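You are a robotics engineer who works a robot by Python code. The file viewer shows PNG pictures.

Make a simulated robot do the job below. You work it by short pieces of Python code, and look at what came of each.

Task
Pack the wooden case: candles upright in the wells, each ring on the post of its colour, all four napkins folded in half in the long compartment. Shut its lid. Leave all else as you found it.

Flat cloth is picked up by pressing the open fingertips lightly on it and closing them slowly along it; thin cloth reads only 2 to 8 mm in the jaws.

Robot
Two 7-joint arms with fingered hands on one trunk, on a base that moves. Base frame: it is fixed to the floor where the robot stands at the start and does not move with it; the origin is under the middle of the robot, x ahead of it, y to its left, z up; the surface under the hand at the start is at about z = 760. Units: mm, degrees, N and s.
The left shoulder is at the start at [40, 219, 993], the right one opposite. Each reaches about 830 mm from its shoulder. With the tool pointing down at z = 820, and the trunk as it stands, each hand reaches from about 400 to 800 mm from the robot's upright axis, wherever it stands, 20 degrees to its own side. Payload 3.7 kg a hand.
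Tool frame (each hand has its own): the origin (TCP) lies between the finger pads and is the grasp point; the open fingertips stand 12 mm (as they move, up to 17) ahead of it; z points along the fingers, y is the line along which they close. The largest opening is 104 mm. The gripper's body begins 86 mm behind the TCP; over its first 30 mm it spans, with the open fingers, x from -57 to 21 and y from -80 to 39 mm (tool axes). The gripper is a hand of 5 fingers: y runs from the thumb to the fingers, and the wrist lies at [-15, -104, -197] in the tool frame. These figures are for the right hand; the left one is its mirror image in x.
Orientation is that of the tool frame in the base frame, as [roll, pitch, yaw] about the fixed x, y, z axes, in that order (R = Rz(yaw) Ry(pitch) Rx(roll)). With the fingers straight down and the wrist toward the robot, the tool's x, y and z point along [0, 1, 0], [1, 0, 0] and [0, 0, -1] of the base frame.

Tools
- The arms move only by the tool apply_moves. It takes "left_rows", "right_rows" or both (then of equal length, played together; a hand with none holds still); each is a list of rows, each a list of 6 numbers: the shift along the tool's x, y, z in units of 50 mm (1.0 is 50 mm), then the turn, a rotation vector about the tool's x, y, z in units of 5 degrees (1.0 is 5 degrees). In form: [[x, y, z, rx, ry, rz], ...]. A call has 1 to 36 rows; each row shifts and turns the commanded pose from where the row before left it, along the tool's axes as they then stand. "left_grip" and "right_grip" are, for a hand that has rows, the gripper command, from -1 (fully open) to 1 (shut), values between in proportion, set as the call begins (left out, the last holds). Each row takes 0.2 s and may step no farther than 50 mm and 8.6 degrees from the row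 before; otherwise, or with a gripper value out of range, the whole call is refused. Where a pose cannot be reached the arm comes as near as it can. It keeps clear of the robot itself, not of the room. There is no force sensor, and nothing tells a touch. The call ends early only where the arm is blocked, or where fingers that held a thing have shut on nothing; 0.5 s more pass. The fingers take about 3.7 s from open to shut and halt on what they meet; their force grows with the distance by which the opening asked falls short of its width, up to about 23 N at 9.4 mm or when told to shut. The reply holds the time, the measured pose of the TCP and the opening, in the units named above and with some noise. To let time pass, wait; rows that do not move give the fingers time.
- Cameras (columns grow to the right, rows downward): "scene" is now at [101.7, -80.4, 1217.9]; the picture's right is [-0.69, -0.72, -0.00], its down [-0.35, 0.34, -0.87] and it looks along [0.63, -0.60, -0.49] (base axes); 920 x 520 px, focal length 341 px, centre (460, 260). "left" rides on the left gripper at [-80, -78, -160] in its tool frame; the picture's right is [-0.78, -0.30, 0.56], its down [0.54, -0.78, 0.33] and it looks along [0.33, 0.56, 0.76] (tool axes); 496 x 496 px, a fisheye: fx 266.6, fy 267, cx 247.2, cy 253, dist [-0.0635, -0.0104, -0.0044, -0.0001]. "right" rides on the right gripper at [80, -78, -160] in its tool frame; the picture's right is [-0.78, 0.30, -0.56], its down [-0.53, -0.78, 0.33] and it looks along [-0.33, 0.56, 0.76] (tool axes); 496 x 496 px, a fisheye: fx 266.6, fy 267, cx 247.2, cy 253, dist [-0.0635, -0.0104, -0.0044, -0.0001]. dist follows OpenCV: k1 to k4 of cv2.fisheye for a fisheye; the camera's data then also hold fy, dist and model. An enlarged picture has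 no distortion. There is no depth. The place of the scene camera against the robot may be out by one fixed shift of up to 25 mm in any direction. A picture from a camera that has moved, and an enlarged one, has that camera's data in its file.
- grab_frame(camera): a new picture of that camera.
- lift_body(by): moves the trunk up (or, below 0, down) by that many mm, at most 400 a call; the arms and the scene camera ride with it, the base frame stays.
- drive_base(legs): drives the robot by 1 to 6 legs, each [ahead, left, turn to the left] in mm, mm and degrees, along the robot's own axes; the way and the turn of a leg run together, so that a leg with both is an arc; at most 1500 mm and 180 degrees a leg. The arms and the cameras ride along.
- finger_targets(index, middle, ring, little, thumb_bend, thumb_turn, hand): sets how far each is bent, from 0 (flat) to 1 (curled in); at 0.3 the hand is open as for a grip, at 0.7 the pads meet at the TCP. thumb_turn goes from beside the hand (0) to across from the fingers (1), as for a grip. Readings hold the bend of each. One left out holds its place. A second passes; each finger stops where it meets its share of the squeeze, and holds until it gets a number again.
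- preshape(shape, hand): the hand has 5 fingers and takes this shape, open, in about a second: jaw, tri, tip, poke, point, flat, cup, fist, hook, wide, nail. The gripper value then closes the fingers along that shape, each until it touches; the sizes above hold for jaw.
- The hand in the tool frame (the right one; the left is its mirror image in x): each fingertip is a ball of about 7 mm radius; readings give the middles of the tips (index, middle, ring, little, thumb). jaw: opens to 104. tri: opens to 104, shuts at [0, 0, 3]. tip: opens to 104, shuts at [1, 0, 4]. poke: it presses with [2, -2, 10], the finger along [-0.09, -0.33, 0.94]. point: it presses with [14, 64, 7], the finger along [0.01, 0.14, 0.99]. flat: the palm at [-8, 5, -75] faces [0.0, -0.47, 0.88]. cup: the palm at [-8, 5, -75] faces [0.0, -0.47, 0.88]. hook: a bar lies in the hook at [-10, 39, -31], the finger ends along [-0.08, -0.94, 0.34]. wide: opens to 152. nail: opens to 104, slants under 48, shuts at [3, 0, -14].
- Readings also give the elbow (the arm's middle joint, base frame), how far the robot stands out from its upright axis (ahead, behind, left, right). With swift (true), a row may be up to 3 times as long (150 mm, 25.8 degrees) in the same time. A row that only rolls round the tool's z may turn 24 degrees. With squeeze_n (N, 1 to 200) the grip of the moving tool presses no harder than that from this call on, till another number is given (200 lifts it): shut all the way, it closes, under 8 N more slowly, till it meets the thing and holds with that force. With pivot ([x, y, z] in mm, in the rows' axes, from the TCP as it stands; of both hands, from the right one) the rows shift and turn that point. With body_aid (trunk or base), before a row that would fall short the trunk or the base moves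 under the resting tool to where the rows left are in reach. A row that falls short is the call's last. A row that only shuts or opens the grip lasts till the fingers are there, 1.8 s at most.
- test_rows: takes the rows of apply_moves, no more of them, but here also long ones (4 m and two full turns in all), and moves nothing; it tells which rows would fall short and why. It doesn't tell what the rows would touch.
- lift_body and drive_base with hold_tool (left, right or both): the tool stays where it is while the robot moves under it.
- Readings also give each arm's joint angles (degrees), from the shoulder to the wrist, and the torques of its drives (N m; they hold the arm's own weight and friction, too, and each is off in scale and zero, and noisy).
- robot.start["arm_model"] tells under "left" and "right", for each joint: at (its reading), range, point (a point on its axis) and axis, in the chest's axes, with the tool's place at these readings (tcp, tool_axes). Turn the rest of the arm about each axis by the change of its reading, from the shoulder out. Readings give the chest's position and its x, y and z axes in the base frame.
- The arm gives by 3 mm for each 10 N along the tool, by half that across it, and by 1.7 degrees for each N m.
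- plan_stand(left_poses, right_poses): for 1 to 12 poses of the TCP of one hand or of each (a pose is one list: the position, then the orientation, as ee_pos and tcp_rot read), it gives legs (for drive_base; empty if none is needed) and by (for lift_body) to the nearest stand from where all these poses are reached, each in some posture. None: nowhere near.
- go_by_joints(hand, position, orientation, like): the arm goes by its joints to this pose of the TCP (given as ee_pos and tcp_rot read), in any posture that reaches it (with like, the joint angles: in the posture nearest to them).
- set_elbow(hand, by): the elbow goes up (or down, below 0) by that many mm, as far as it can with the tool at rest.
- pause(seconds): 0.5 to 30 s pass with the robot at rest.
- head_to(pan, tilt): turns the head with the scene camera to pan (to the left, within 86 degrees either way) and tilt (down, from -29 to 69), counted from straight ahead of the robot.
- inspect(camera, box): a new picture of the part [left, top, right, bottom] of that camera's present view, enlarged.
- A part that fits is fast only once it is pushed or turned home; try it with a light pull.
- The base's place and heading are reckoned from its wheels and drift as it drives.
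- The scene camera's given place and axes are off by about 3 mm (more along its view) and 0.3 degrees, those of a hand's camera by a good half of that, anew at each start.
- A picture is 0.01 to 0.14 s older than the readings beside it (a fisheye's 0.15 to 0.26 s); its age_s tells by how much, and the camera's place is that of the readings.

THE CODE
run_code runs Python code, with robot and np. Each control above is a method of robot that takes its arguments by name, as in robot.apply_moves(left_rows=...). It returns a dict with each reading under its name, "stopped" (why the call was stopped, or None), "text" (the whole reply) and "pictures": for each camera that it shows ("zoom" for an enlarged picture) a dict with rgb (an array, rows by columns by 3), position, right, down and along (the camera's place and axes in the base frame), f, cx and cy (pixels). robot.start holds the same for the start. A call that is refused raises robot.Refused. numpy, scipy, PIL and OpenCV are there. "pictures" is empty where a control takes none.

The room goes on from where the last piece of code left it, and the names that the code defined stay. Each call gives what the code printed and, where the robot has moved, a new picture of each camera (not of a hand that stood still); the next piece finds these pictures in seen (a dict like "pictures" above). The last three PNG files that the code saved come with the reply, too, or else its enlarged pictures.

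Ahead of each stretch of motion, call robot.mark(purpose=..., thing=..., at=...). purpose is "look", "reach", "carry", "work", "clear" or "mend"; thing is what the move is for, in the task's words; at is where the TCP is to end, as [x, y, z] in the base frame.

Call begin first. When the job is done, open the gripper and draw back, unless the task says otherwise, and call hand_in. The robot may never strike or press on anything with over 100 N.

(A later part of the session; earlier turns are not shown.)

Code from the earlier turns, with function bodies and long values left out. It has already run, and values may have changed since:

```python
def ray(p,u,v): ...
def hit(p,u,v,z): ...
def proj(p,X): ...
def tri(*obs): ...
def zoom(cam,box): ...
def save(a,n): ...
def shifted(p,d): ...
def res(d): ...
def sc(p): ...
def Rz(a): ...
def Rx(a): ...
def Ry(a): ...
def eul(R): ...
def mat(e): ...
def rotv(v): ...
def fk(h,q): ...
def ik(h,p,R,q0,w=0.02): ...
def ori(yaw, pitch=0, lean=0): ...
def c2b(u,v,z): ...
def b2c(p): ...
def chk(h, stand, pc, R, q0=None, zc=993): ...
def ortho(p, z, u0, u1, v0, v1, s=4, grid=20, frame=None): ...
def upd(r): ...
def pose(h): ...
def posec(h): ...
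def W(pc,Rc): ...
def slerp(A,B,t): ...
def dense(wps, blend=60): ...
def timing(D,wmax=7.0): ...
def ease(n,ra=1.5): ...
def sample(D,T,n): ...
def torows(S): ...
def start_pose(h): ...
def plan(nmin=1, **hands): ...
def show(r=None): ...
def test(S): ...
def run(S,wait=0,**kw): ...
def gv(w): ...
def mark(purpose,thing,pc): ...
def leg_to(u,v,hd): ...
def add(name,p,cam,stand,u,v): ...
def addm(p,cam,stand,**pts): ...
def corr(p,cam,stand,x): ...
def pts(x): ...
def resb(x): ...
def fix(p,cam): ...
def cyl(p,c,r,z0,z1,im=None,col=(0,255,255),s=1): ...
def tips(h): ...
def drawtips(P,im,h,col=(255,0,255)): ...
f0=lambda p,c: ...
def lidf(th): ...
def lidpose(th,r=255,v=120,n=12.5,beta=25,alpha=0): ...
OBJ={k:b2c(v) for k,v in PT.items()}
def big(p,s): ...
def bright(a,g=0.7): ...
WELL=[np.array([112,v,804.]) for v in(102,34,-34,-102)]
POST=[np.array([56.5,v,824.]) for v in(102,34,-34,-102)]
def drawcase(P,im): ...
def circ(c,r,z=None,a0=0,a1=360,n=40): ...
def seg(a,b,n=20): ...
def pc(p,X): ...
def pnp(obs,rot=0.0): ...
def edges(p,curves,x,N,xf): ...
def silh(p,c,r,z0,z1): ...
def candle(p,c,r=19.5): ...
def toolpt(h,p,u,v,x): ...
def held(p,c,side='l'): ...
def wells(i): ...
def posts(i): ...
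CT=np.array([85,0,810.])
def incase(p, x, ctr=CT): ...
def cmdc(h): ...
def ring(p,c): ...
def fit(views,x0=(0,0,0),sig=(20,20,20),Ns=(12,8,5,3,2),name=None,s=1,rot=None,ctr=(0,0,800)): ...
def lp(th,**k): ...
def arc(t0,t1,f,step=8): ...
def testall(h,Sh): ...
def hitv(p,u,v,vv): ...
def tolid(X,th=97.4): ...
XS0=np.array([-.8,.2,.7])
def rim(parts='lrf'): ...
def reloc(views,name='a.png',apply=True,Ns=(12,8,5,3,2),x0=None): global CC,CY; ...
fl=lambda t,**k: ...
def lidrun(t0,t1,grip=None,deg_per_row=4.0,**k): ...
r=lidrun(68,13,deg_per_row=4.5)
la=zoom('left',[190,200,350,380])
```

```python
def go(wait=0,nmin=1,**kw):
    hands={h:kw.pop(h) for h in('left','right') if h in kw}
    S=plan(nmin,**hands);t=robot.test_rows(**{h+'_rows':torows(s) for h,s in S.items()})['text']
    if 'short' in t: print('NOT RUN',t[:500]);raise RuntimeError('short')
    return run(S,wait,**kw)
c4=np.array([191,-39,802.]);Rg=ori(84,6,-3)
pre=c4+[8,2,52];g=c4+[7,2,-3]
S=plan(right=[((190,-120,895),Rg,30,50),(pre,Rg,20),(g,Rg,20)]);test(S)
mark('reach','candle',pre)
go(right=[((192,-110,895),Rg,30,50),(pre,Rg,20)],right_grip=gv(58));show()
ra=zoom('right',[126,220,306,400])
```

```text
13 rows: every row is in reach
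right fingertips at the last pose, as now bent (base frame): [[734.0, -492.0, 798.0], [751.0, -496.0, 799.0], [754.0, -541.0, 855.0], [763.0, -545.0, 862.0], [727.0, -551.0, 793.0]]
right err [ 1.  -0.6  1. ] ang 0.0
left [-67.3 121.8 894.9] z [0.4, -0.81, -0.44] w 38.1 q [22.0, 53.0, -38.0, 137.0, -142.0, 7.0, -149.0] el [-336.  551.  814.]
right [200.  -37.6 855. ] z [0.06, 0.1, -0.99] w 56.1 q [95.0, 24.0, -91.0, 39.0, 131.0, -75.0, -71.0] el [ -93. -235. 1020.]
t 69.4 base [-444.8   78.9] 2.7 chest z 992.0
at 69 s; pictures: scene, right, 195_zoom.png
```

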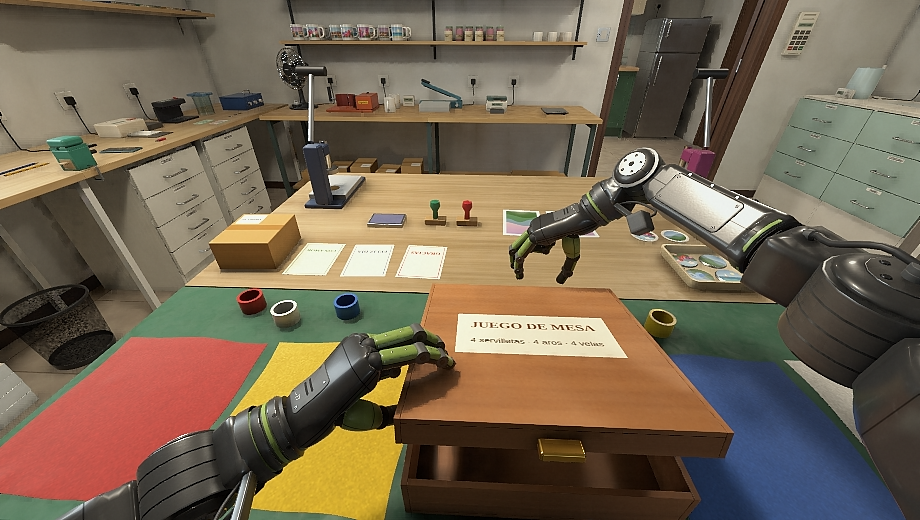

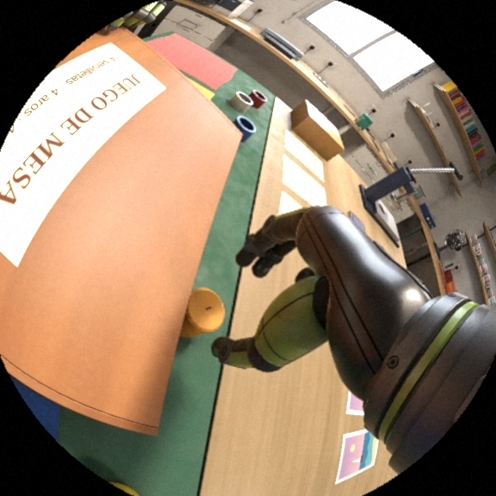

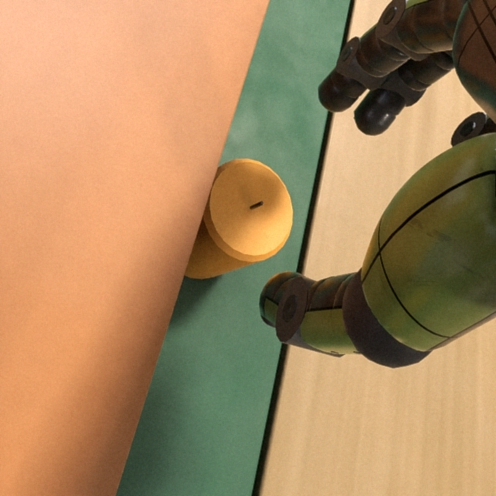

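```python
print(b2c(hit(ra,250,208,809)))
x,e=fit([(ra,[circ(c4,17.5),circ(c4,19.5,c4[2]-2)])],(7,2,7),sig=(15,15,3),Ns=(20,12,8,5,3,2),name='a.png',s=2);print(x,e,c4+x)
for z in(853,859): print(z,b2c(hit(ra,268,2,z)),b2c(hit(ra,118,494,z)),b2c(hit(seen['right'],241,136,z)),b2c(hit(seen['right'],157,435,z)))
```

```text
[195.5 -33.5 809. ]
[ 3.4  4.6 10.9] 0.36 [194.4 -34.4 812.9]
853 [159.9  20.6 853. ] [ 161.6 -124.8  853. ] [157.9 159.1 853. ] [ 161.1 -144.7  853. ]
859 [157.6  14.8 859. ] [ 159.2 -124.6  859. ] [155.7 147.8 859. ] [ 158.7 -143.8  859. ]
at 69 s; pictures: a.png
```

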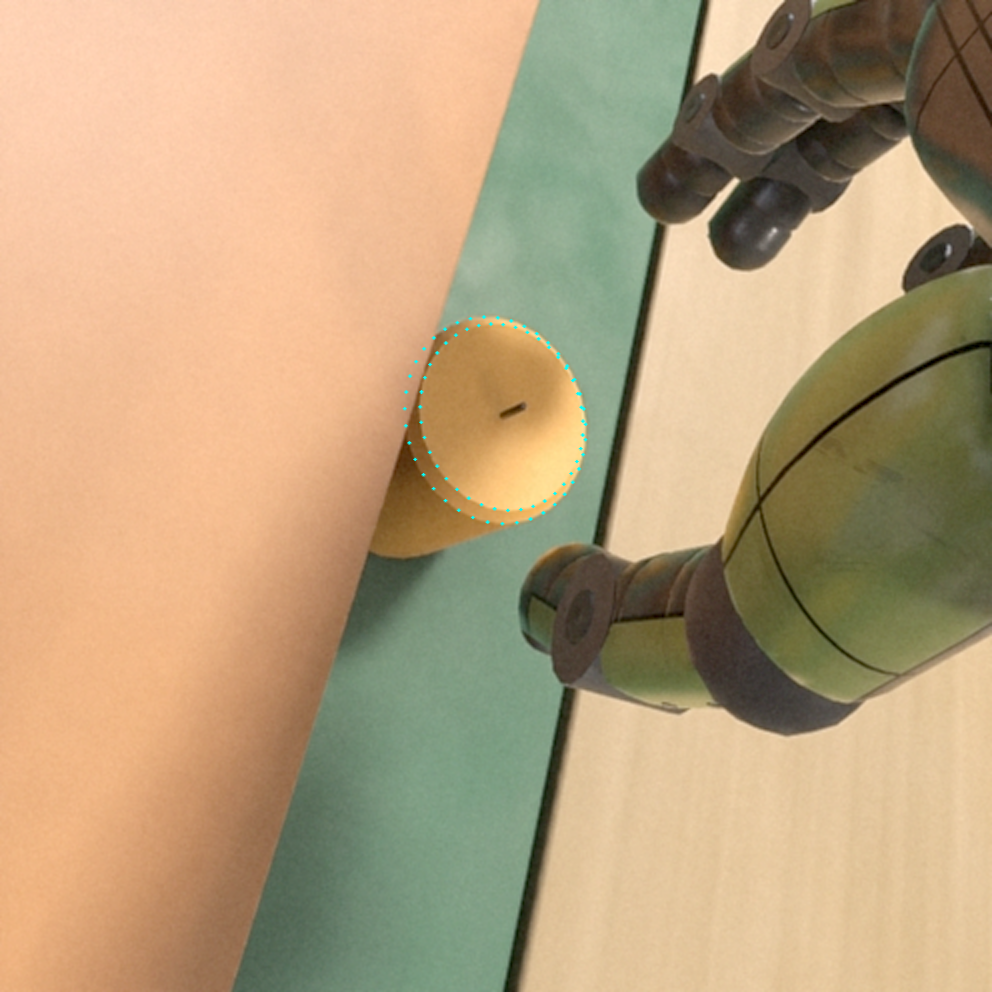

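```python
g=np.array([194.6,-32.4,800.])
mark('reach','candle',g)
go(right=[(g+[1,0,26],Rg,12,10),(g,Rg,12)])
r=upd(robot.apply_moves(right_rows=[[0]*6],right_grip=1,squeeze_n=8));print(r['right_width'],r['right_fingertips'])
ra=zoom('right',[126,220,306,400])
if 28<r['right_width']<42:
    Rp=ori(6,6,-3);pw=np.array([105,-268,900.])
    mark('carry','candle',pw)
    go(right=[(g+[0,0,108],Rg,25,30),((140,-170,925),ori(45,6,-3),40,60),(pw,Rp,35)]);show()
```

```text
right err [ 1.3 -0.4  0.6] ang 0.1
32.5 [[9.7, 22.9, 3.8], [-9.5, 23.5, 4.1], [-24.7, -7.3, -61.0], [-36.2, -7.1, -65.7], [0.6, -25.8, 2.8]]
right err [ 0.3 -1.2  0.6] ang 0.1
left [-67.4 120.8 895.1] z [0.4, -0.8, -0.44] w 39.7 q [22.0, 53.0, -39.0, 137.0, -141.0, 7.0, -149.0] el [-335.  551.  814.]
right [ 105.3 -269.2  900.6] z [0.11, -0.04, -0.99] w 32.5 q [124.0, 71.0, -114.0, 102.0, 79.0, -59.0, 31.0] el [-275. -426. 1054.]
t 77.1 base [-444.8   78.9] 2.7 chest z 992.0
at 77 s; pictures: scene, right, 200_zoom.png
```

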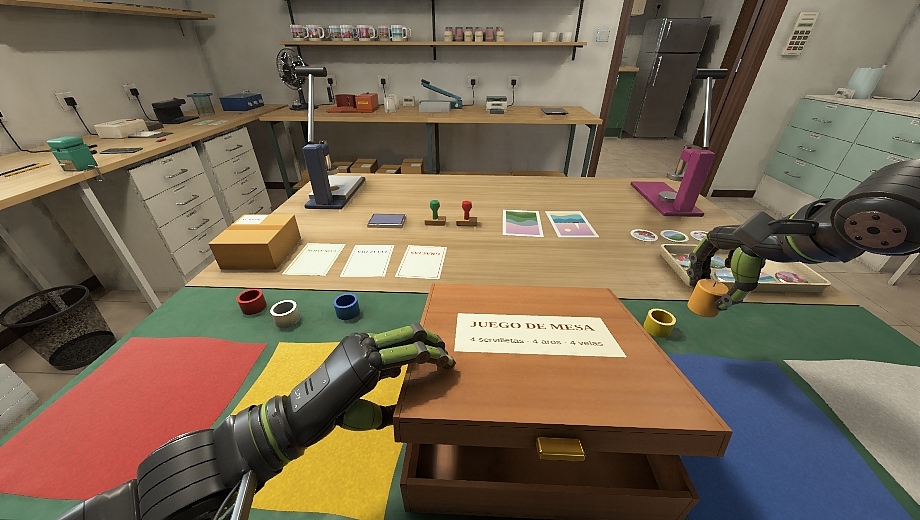

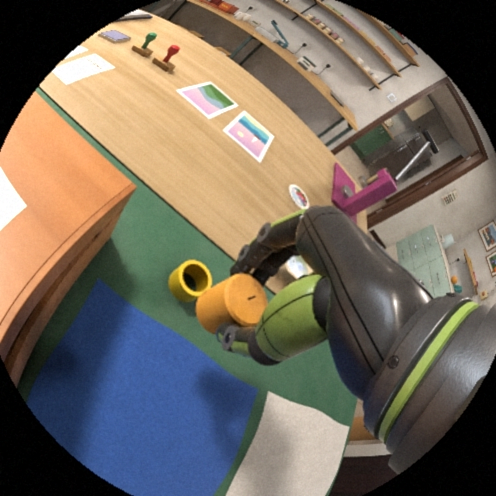

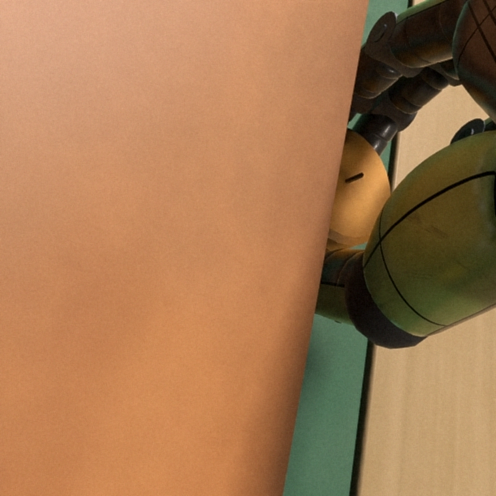

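```python
mark('work','lid',fl(97.2)[0])
r=lidrun(13,97.2,deg_per_row=4.5);show()
la=zoom('left',[190,200,350,380]);print([tolid(b2c(t)) for t in tips('left')]);sa=zoom('scene',[410,260,660,400])
```

```text
left err [ 0.1 -0.7  0.2] ang 0.2
left [ 198.3  121.3 1054.4] z [-0.28, -0.94, -0.17] w 39.7 q [85.0, 18.0, -47.0, 47.0, -65.0, 64.0, -141.0] el [-113.  398.  979.]
right [ 106.4 -270.1  899.9] z [0.11, -0.04, -0.99] w 32.5 q [124.0, 71.0, -114.0, 102.0, 79.0, -59.0, 31.0] el [-276. -426. 1054.]
t 82.3 base [-444.8   78.9] 2.7 chest z 991.9
[array([242.4, 109.2,  42.9]), array([226.5, 111.5,  43.1]), array([222.6, 180.2,  25.9]), array([213.4, 190.4,  26.7]), array([236.3, 125.3,  -9.8])]
at 82 s; pictures: scene, left, 206_zoom.png, 207_zoom.png
```

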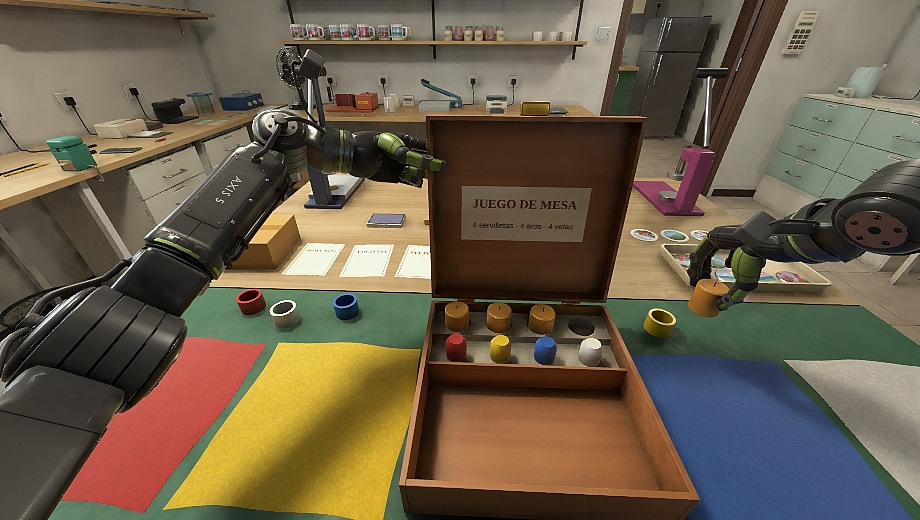

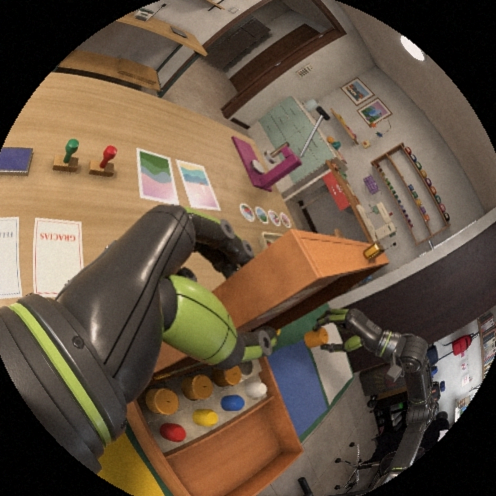

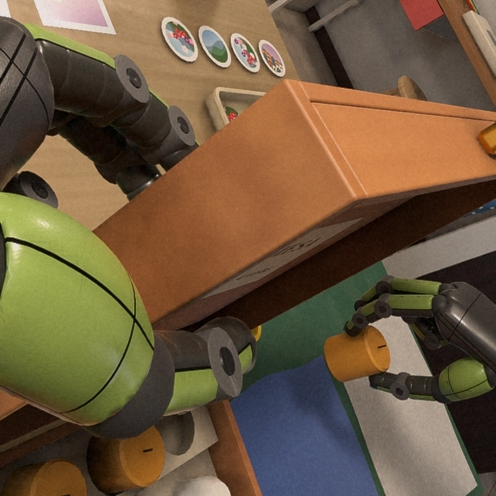

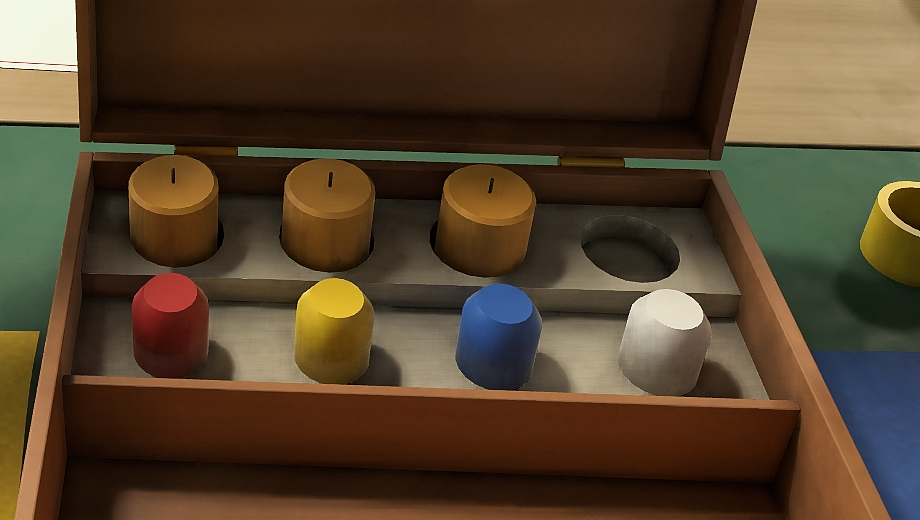

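```python
P=fix(sa,'s');x=reloc([(P,wells([3])+posts([0,1,2,3])+rim('lr'))],name=None)
p,R=cmdc('left');Rl=ori(-20,4);prel=OBJ['br']+[5,-3,7]+[-2,0,40]
Rp=ori(6,6,-3);t=WELL[3]+[7.5,1.5,4.5]+[0,0,32+14]
mark('carry','candle',t)
go(left=[(p+[0,65,0],R,15,25),((185,290,950),slerp(R,Rl,.65),40,70),(prel+[0,0,30],Rl,30,20),(prel,Rl,20)],
   right=[((98,-150,892),Rp,25,40),(t+[-10,0,28],Rp,25,20),(t,Rp,12)],left_grip=gv(62));show()
ra=zoom('right',[126,220,306,400]);rb=zoom('right',[26,170,196,340]);sa=zoom('scene',[430,265,660,395])
```

```text
reloc [-1.1, 0.36, 0.7, 0.0, -0.0, 0.0] 0.18
left err [-0.7 -0.7  0.4] ang 0.3
right err [ 1.  -0.8 -0.3] ang 0.1
left [182.5 315.8 835.7] z [0.06, -0.03, -1.0] w 60.5 q [82.0, 42.0, -70.0, 79.0, -108.0, 63.0, -166.0] el [-176.  508.  964.]
right [ 120.5 -101.3  854.2] z [0.11, -0.04, -0.99] w 32.5 q [115.0, 48.0, -114.0, 108.0, 64.0, -60.0, 65.0] el [-179. -353. 1081.]
t 87.0 base [-444.5   78.8] 2.7 chest z 992.0
at 87 s; pictures: scene, right, left, 211_zoom.png, 212_zoom.png, 213_zoom.png
```

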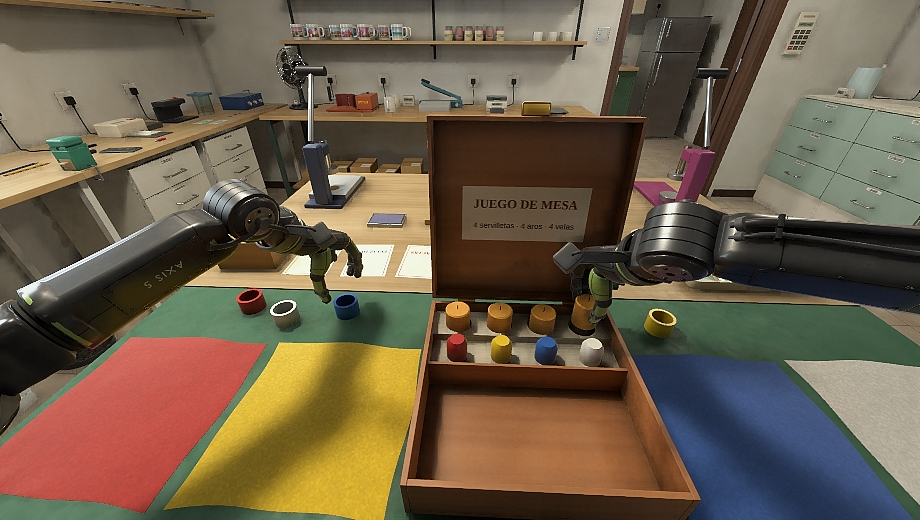

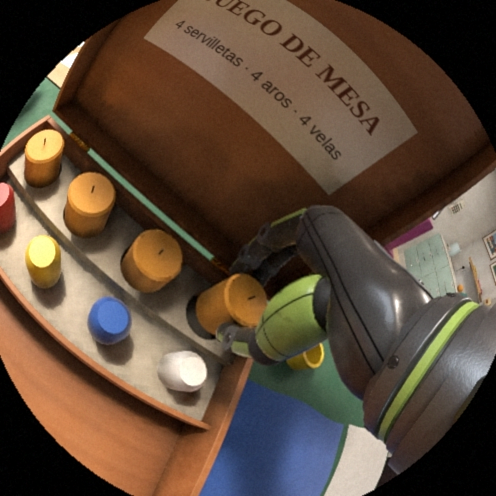

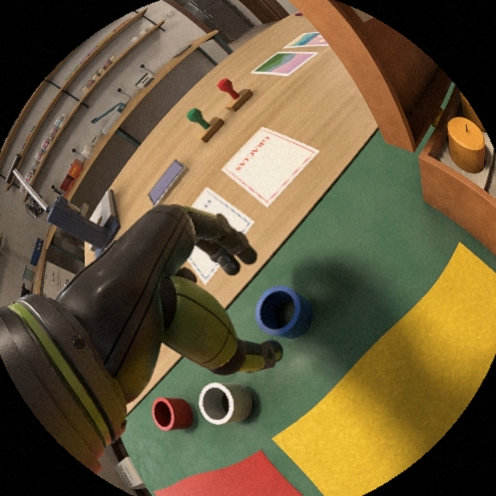

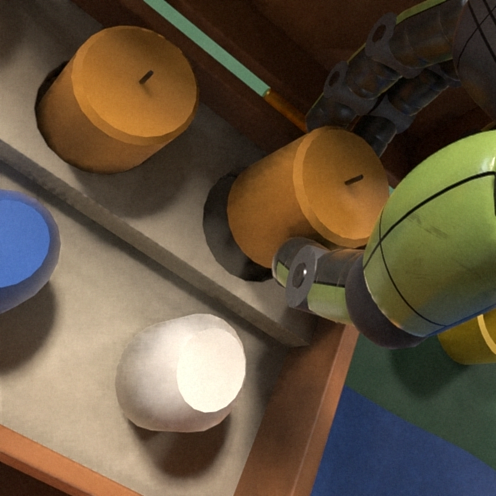

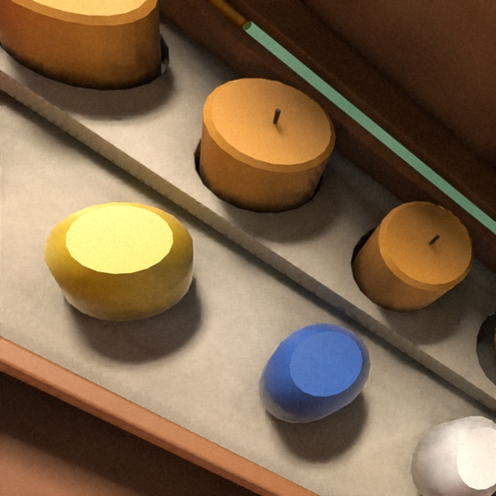

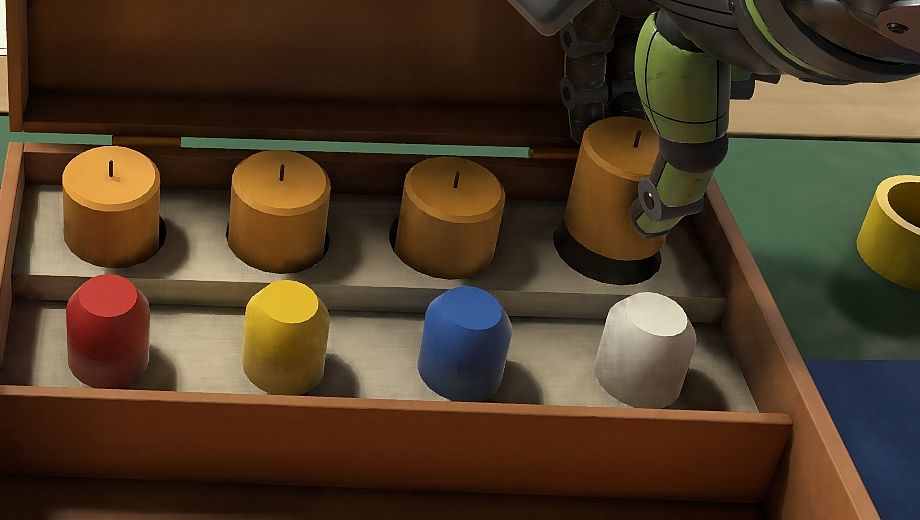

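```python
xl,e=fit([(ra,posts([3])+[circ(WELL[3],21.3,None,60,170,12)]),(rb,posts([1,2]))],(7,2,4.5),sig=(8,8,8),rot=(.5,.5,.7),ctr=CT,name='a.png');print(xl,e)
P=fix(sa,'s')
xs,e=fit([(P,posts([0,1,2,3])+[circ(WELL[3],21.3,None,100,260,14)])],XS0,sig=(3,3,3),rot=(.3,.3,.3),ctr=CT);print(xs,e)
A=incase(ra,xl);B=incase(P,xs)
c=posec('right')[0]-xl[:3]+np.array([0,0,7])
x,e=fit([(A,held(A,c)),(B,candle(B,c))],sig=(5,5,5),rot=(5,5,.01),ctr=c-[0,0,43],name='b.png');foot=c-[0,0,43]+x[:3];print(x,e,'foot',foot,'well',WELL[3])
la=zoom('left',[190,220,370,400]);lb=zoom('left',[140,280,330,440])
print(fit([(la,ring(la,OBJ['br']))],(5,-3,7),sig=(10,10,3),Ns=(20,12,8,5,3,2),name='c.png',s=2))
print(fit([(lb,ring(lb,OBJ['br'])+ring(lb,OBJ['wr'])+ring(lb,OBJ['rr']))],(5,-3,7),sig=(10,10,5)))
```

```text
[ 6.7  1.9  4.3 -0.1 -0.1  0.1] 0.21
[-0.9  0.2  0.9  0.  -0.   0. ] 0.15
[ 0.4  0.3  0.7  0.  -0.2  0. ] 0.63 foot [ 114.2 -102.9  814.6] well [ 112. -102.  804.]
(array([ 3.8, -5.3, 10.5]), 0.7)
(array([ 6.5, -4.2,  6.6]), 1.04)
at 87 s; pictures: a.png, b.png, c.png
```

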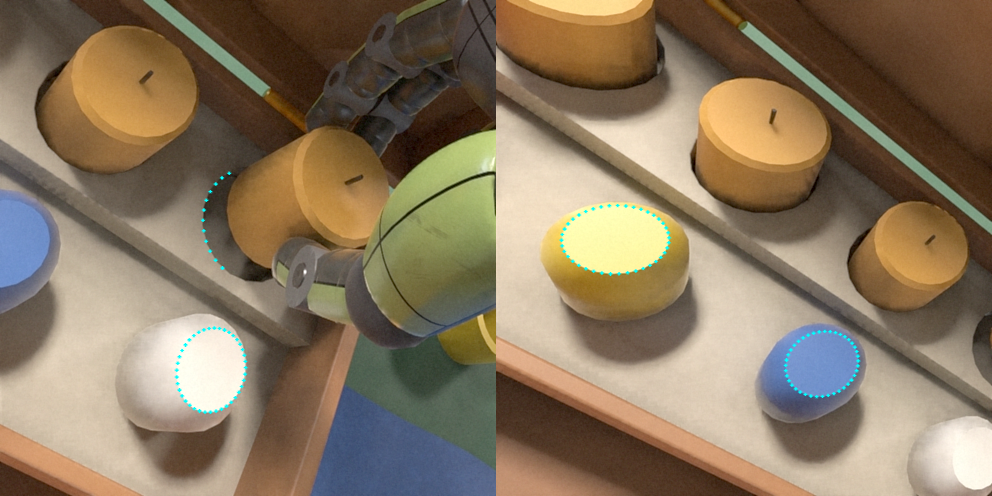

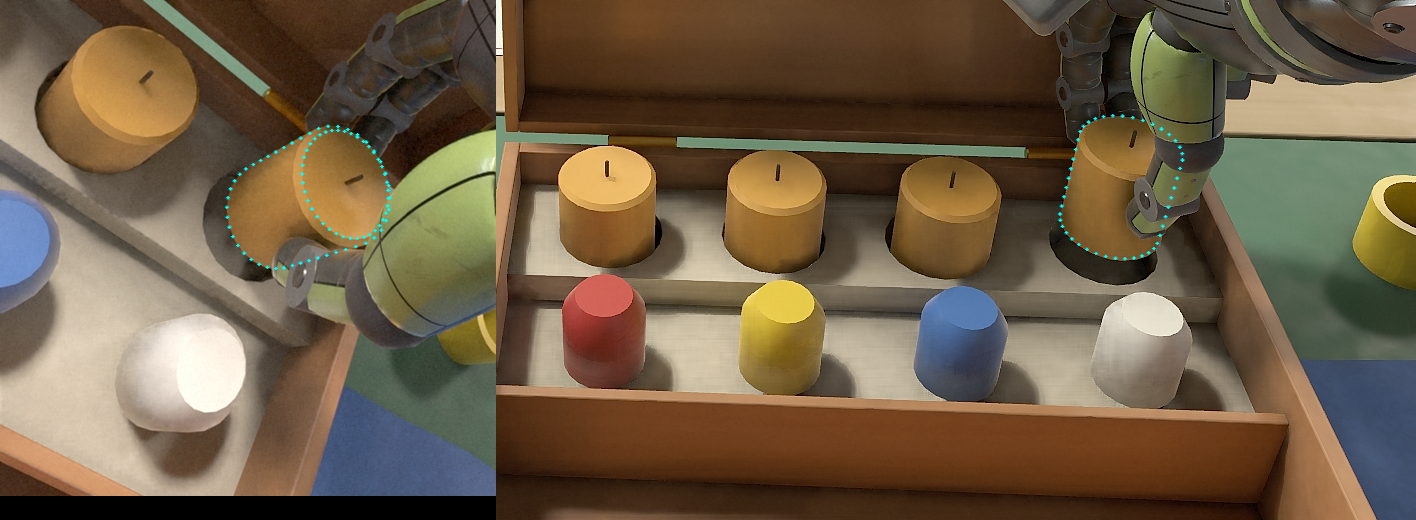

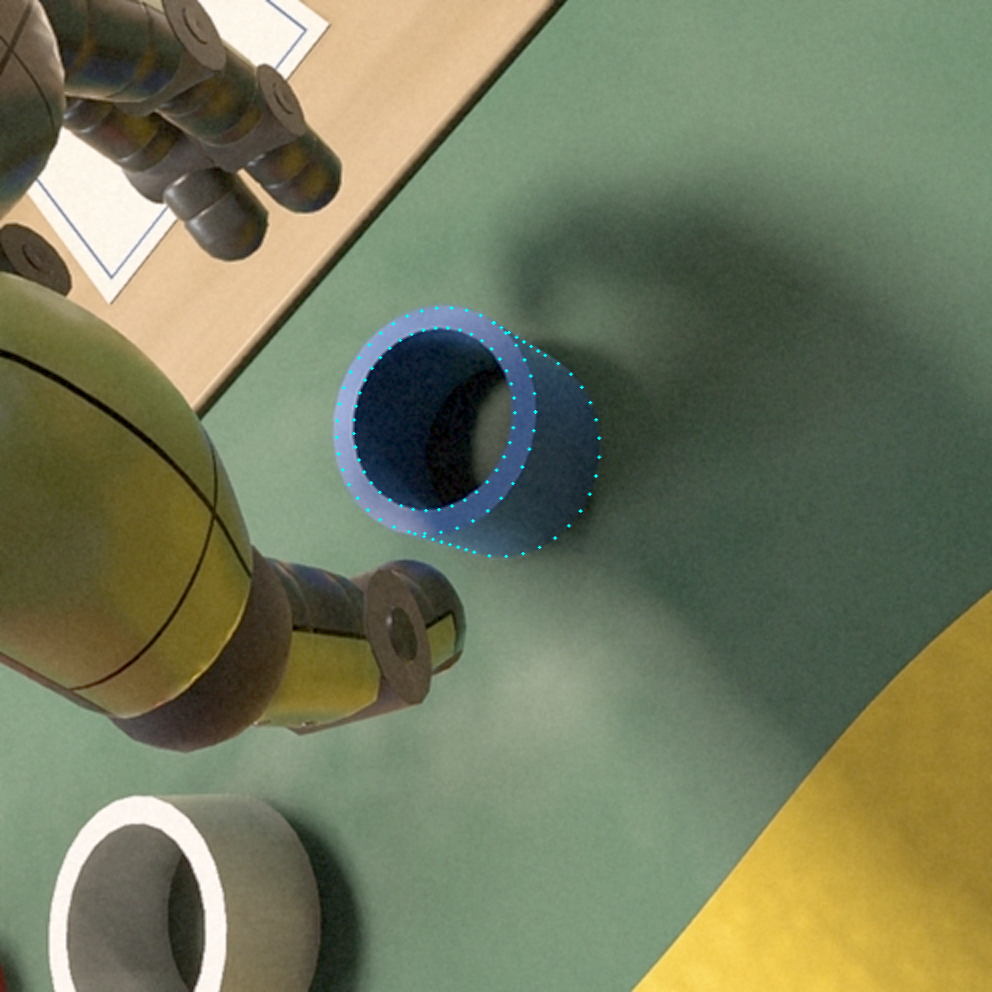

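```python
p,R=cmdc('right');p1=p+[-2.0,.9,-5];p2=p+[-2.0,.9,-18]
g=OBJ['br']+[5.5,-4.5,8]+[1.6,.3,-7.5];pl,Rl=cmdc('left')
mark('carry','candle',p2)
go(right=[(p1,R,6,3),(p2,R,5)],left=[(g+[0,0,24],Rl,12,10),(g,Rl,12)])
ra=zoom('right',[126,220,306,400]);sa=zoom('scene',[540,290,640,350]);la=zoom('left',[190,220,370,400])
```

```text
left err [-1.2 -0.7 -0.2] ang 0.3
right err [ 0.9 -0.8  0.1] ang 0.2
at 89 s; pictures: scene, right, left, 219_zoom.png, 220_zoom.png, 221_zoom.png
```

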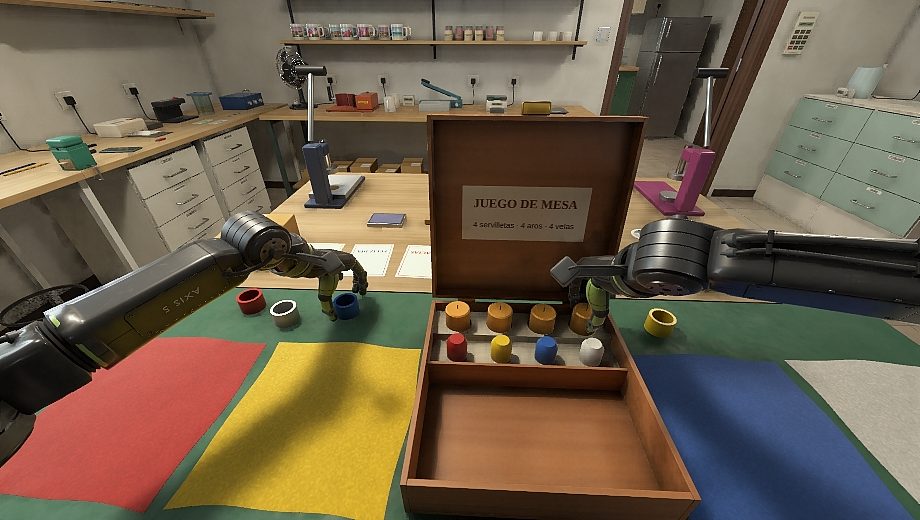

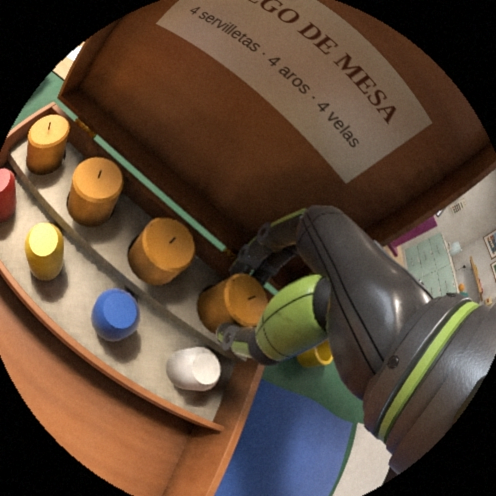

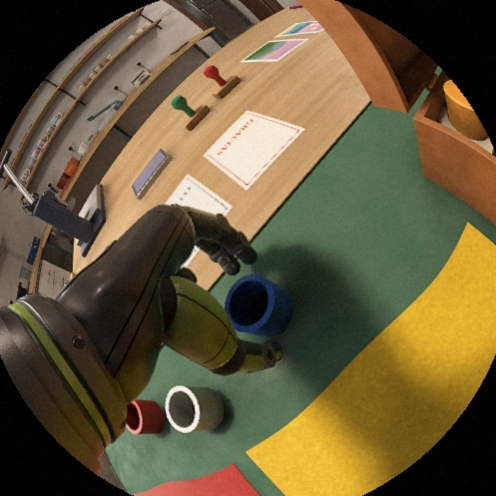

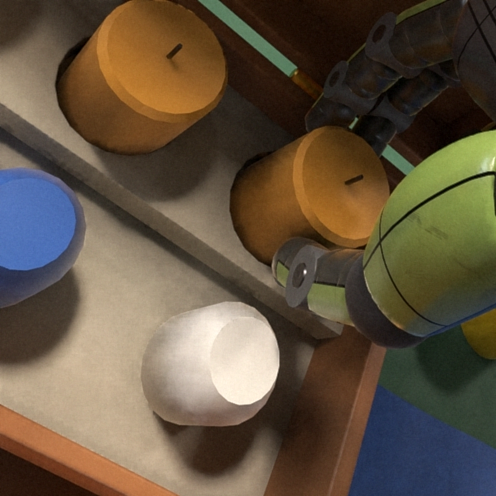

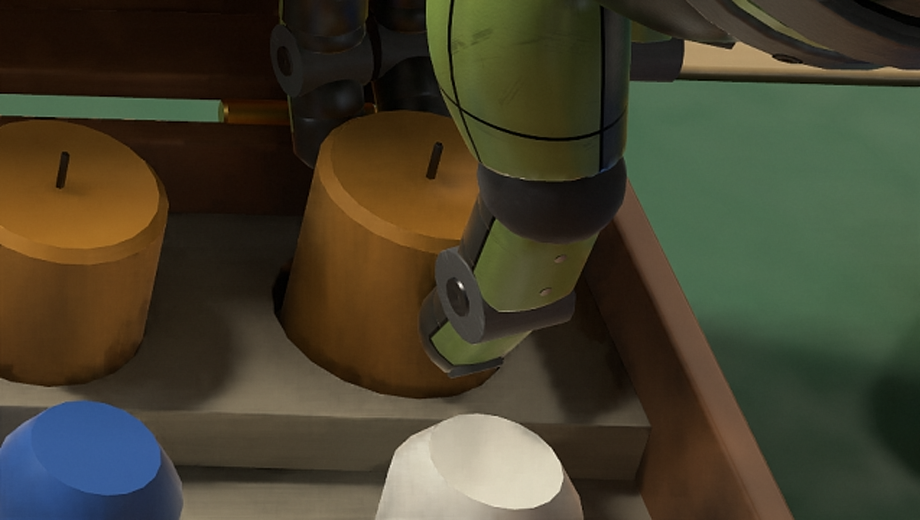

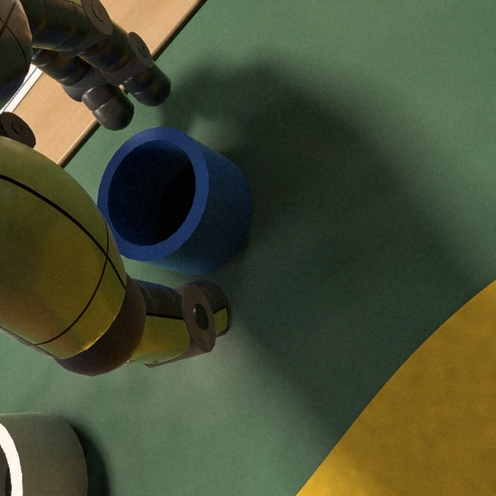

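```python
mark('reach','ring',g)
r=upd(robot.apply_moves(left_rows=[[0]*6],right_rows=[[0]*6],left_grip=1,right_grip=gv(44),squeeze_n=8));print(r['left_width'],r['left_fingertips'],r['right_width'])
assert 32<r['left_width']<45
p,R=cmdc('right');Rr=ori(20,4);prer=OBJ['yr']+[5,3,7]+[-2,0,38]
RL=ori(-55,4);t=POST[2]+[3,-2,5]+[0,0,22.5+10]
mark('carry','ring',t)
go(right=[(p+[-3,0,28],R,15,10),((98,-130,892),R,25,30),((100,-235,890),Rr,35,40),(prer+[0,0,15],Rr,25,15),(prer,Rr,15)],
   left=[(g+[-8,0,70],Rl,25,45),((60,150,885),ori(-40,4),45,80),(t+[0,15,20],RL,35,20),(t,RL,12)]);show()
la=zoom('left',[190,220,370,400]);lb=zoom('left',[220,100,420,300]);sa=zoom('scene',[430,265,660,395])
```

```text
35.6 [[-8.4, 22.4, 3.9], [9.1, 24.8, 4.2], [25.2, -6.8, -61.4], [35.7, -7.3, -67.4], [0.2, -27.5, 2.8]] 43.7
left err [-0.4 -1.  -0.3] ang 0.0
right err [ 0.5 -0.4  0. ] ang 0.1
left [ 59.1 -37.  861.2] z [0.04, -0.06, -1.0] w 35.6 q [87.0, 7.0, -75.0, 84.0, -108.0, 65.0, -160.0] el [-100.  336.  981.]
right [ 163.7 -257.8  832.6] z [0.06, 0.02, -1.0] w 43.1 q [110.0, 61.0, -114.0, 83.0, 99.0, -45.0, 2.0] el [-222. -400. 1043.]
t 95.0 base [-444.5   78.8] 2.7 chest z 991.6
at 95 s; pictures: scene, right, left, 226_zoom.png, 227_zoom.png, 228_zoom.png
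```

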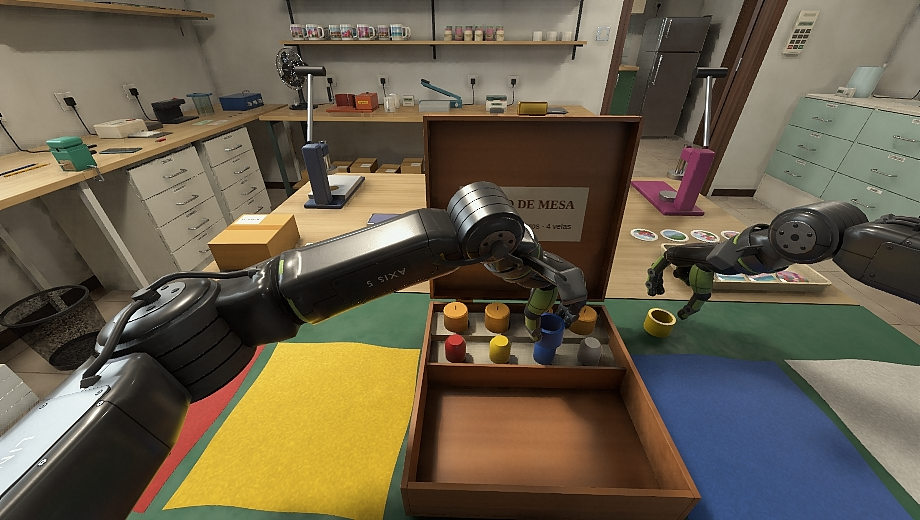

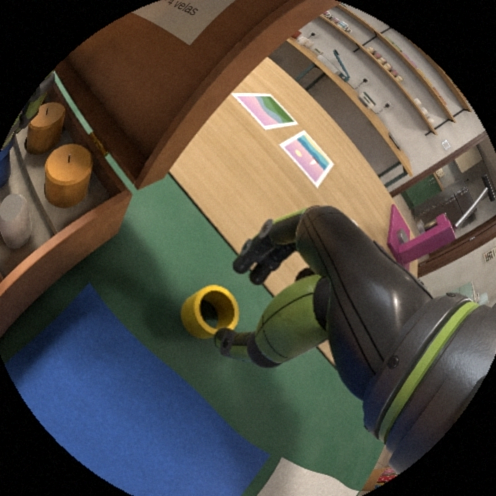

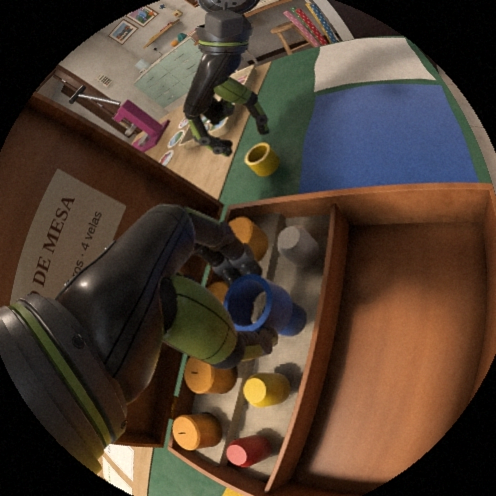

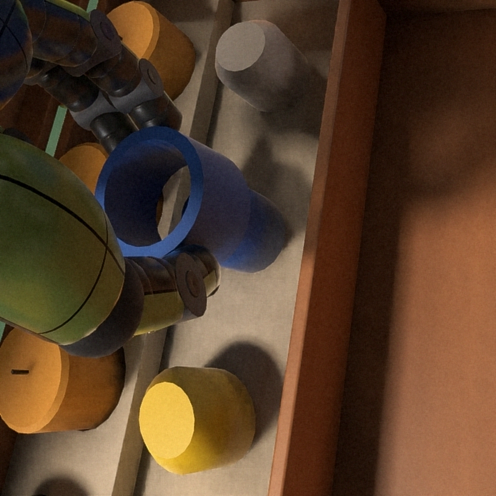

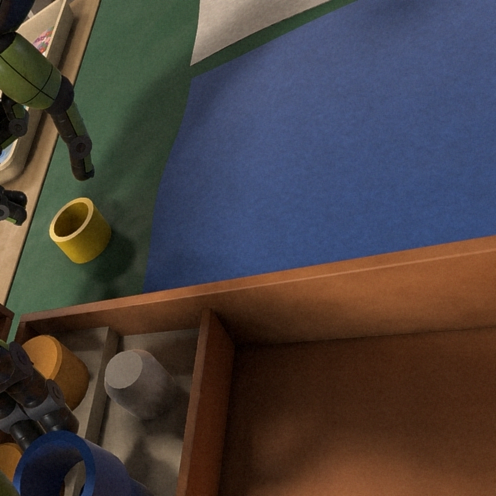

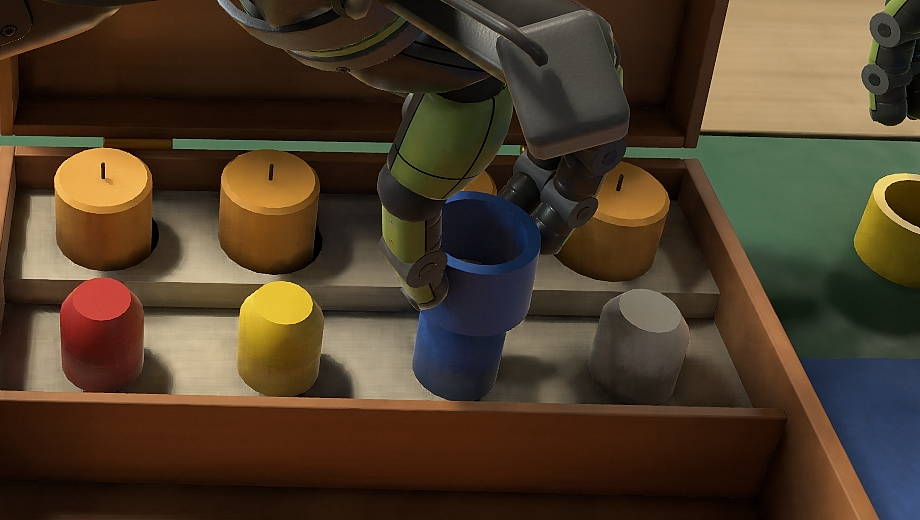

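```python
sb_=zoom('scene',[380,280,720,520]);P=fix(sa,'s');Q=fix(sb_,'s')
OBJW={k:c2b(*v) for k,v in OBJ.items()};pl_=[start_pose(h) for h in('left','right')]
x=reloc([(P,posts([0,1,3])),(Q,rim())],name='c.png',Ns=(14,10,8,5,3,2))
OBJ={k:b2c(v) for k,v in OBJW.items()}
xl,e=fit([(la,posts([1,3])+[seg((22.5,-110,808.5),(22.5,50,808.5))][:0])],(3,-2,5),sig=(5,5,5),rot=(.3,.3,.5),ctr=CT,name='a.png',Ns=(16,12,8,5,3,2));print(xl,e)
xs,e=fit([(P,posts([0,1,3]))],XS0,sig=(3,3,3),rot=(.3,.3,.3),ctr=CT);print(xs,e)
A=incase(la,xl);B=incase(P,xs)
def ring(p,c): return [circ(c,21.5),circ(c,17.4)]+silh(p,c,21.5,c[2]-30,c[2])[:3]
c=posec('left')[0]-xl[:3]+np.array([-1,0,7])
x,e=fit([(A,ring(A,c)),(B,ring(B,c))],sig=(5,5,5),rot=(5,5,.01),ctr=c-[0,0,30],name='b.png');foot=c-[0,0,30]+x[:3];print(x,e,'foot',foot,'post',POST[2])
```

```text
reloc [-1.48, 0.04, 0.74, -0.01, -0.01, 0.85] 0.19
[ 2.7 -2.9  6.1  0.  -0.  -0.2] 0.18
[-0.8  0.2  0.8 -0.   0.   0. ] 0.12
[ 0.8  0.6 -0.5 -1.7  1.1  0. ] 0.64 foot [ 56.3 -34.2 831.5] post [ 56.5 -34.  824. ]
at 95 s; pictures: c.png, a.png, b.png
```

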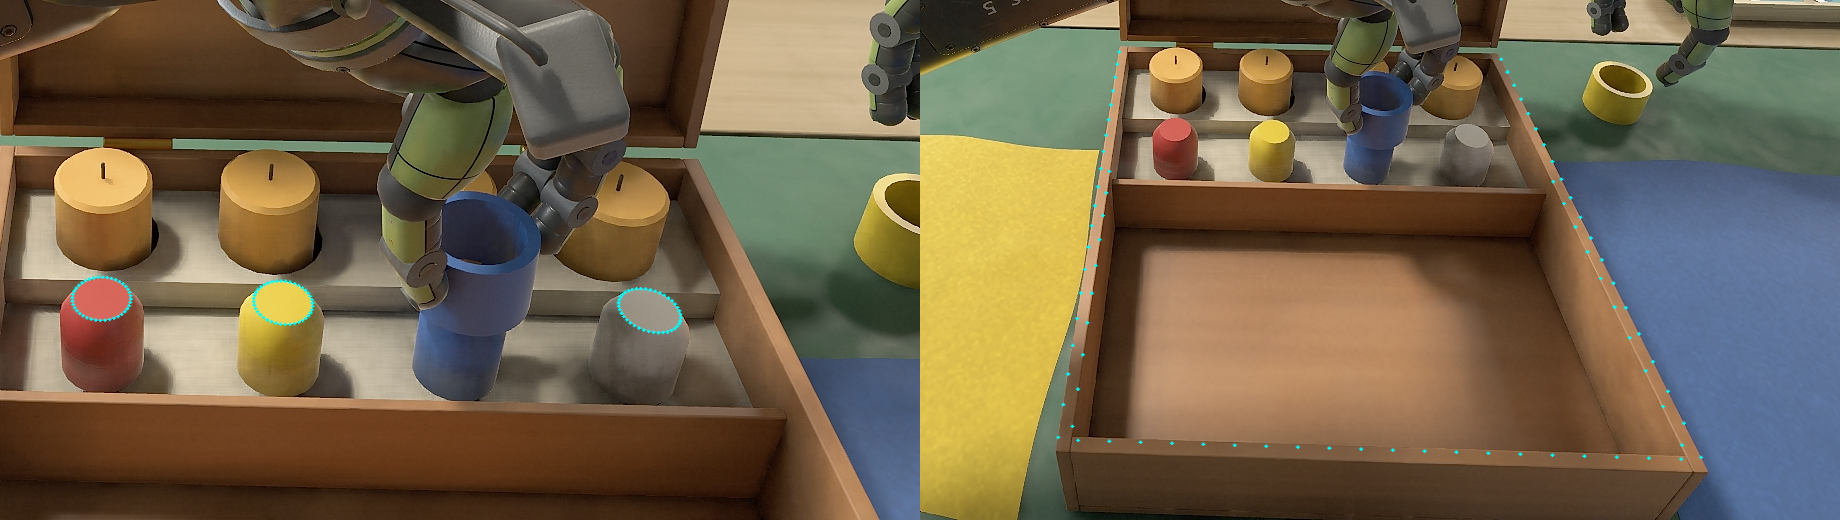

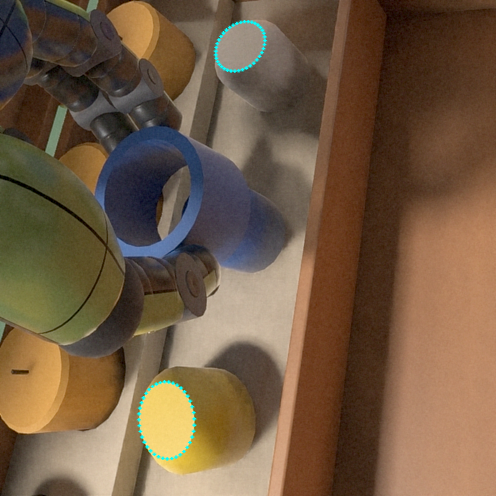

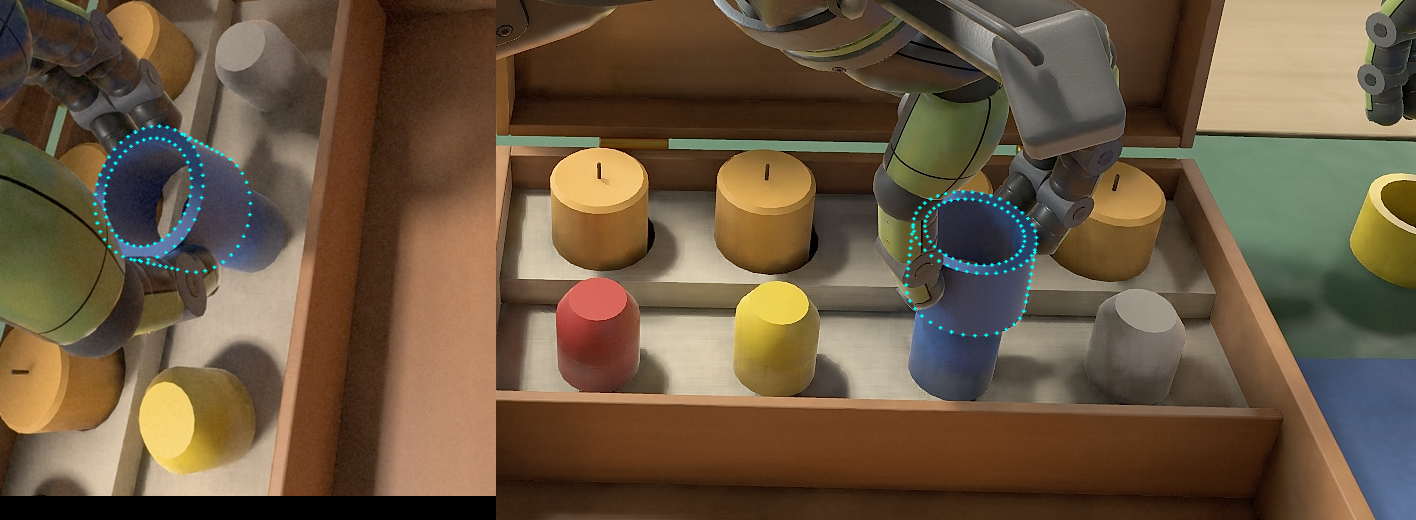

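```python
ra=zoom('right',[126,220,306,400])
x,e=fit([(ra,ring(ra,OBJ['yr']))],(5,3,7),sig=(10,10,1.5),Ns=(20,12,8,5,3,2),name='a.png');print(x,e)
assert e<1.2 and np.abs(x-[5,3,7]).max()<6
gr=OBJ['yr']+x+[.6,.6,-7.5];pr,Rr=cmdc('right')
p,R=cmdc('left');p2=p+[-.3,-.3,-32]
mark('carry','ring',p2)
go(left=[(p2,R,6)],right=[(gr+[0,0,24],Rr,8,10),(gr,Rr,10)],right_grip=gv(62))
la=zoom('left',[190,220,370,400]);sa=zoom('scene',[490,305,610,375])
```

```text
[6.3 4.6 7.5] 0.8
left err [-0.5 -0.6 -0.2] ang 0.0
right err [ 0.4 -0.5 -0.5] ang 0.1
at 97 s; pictures: scene, right, left, a.png
```

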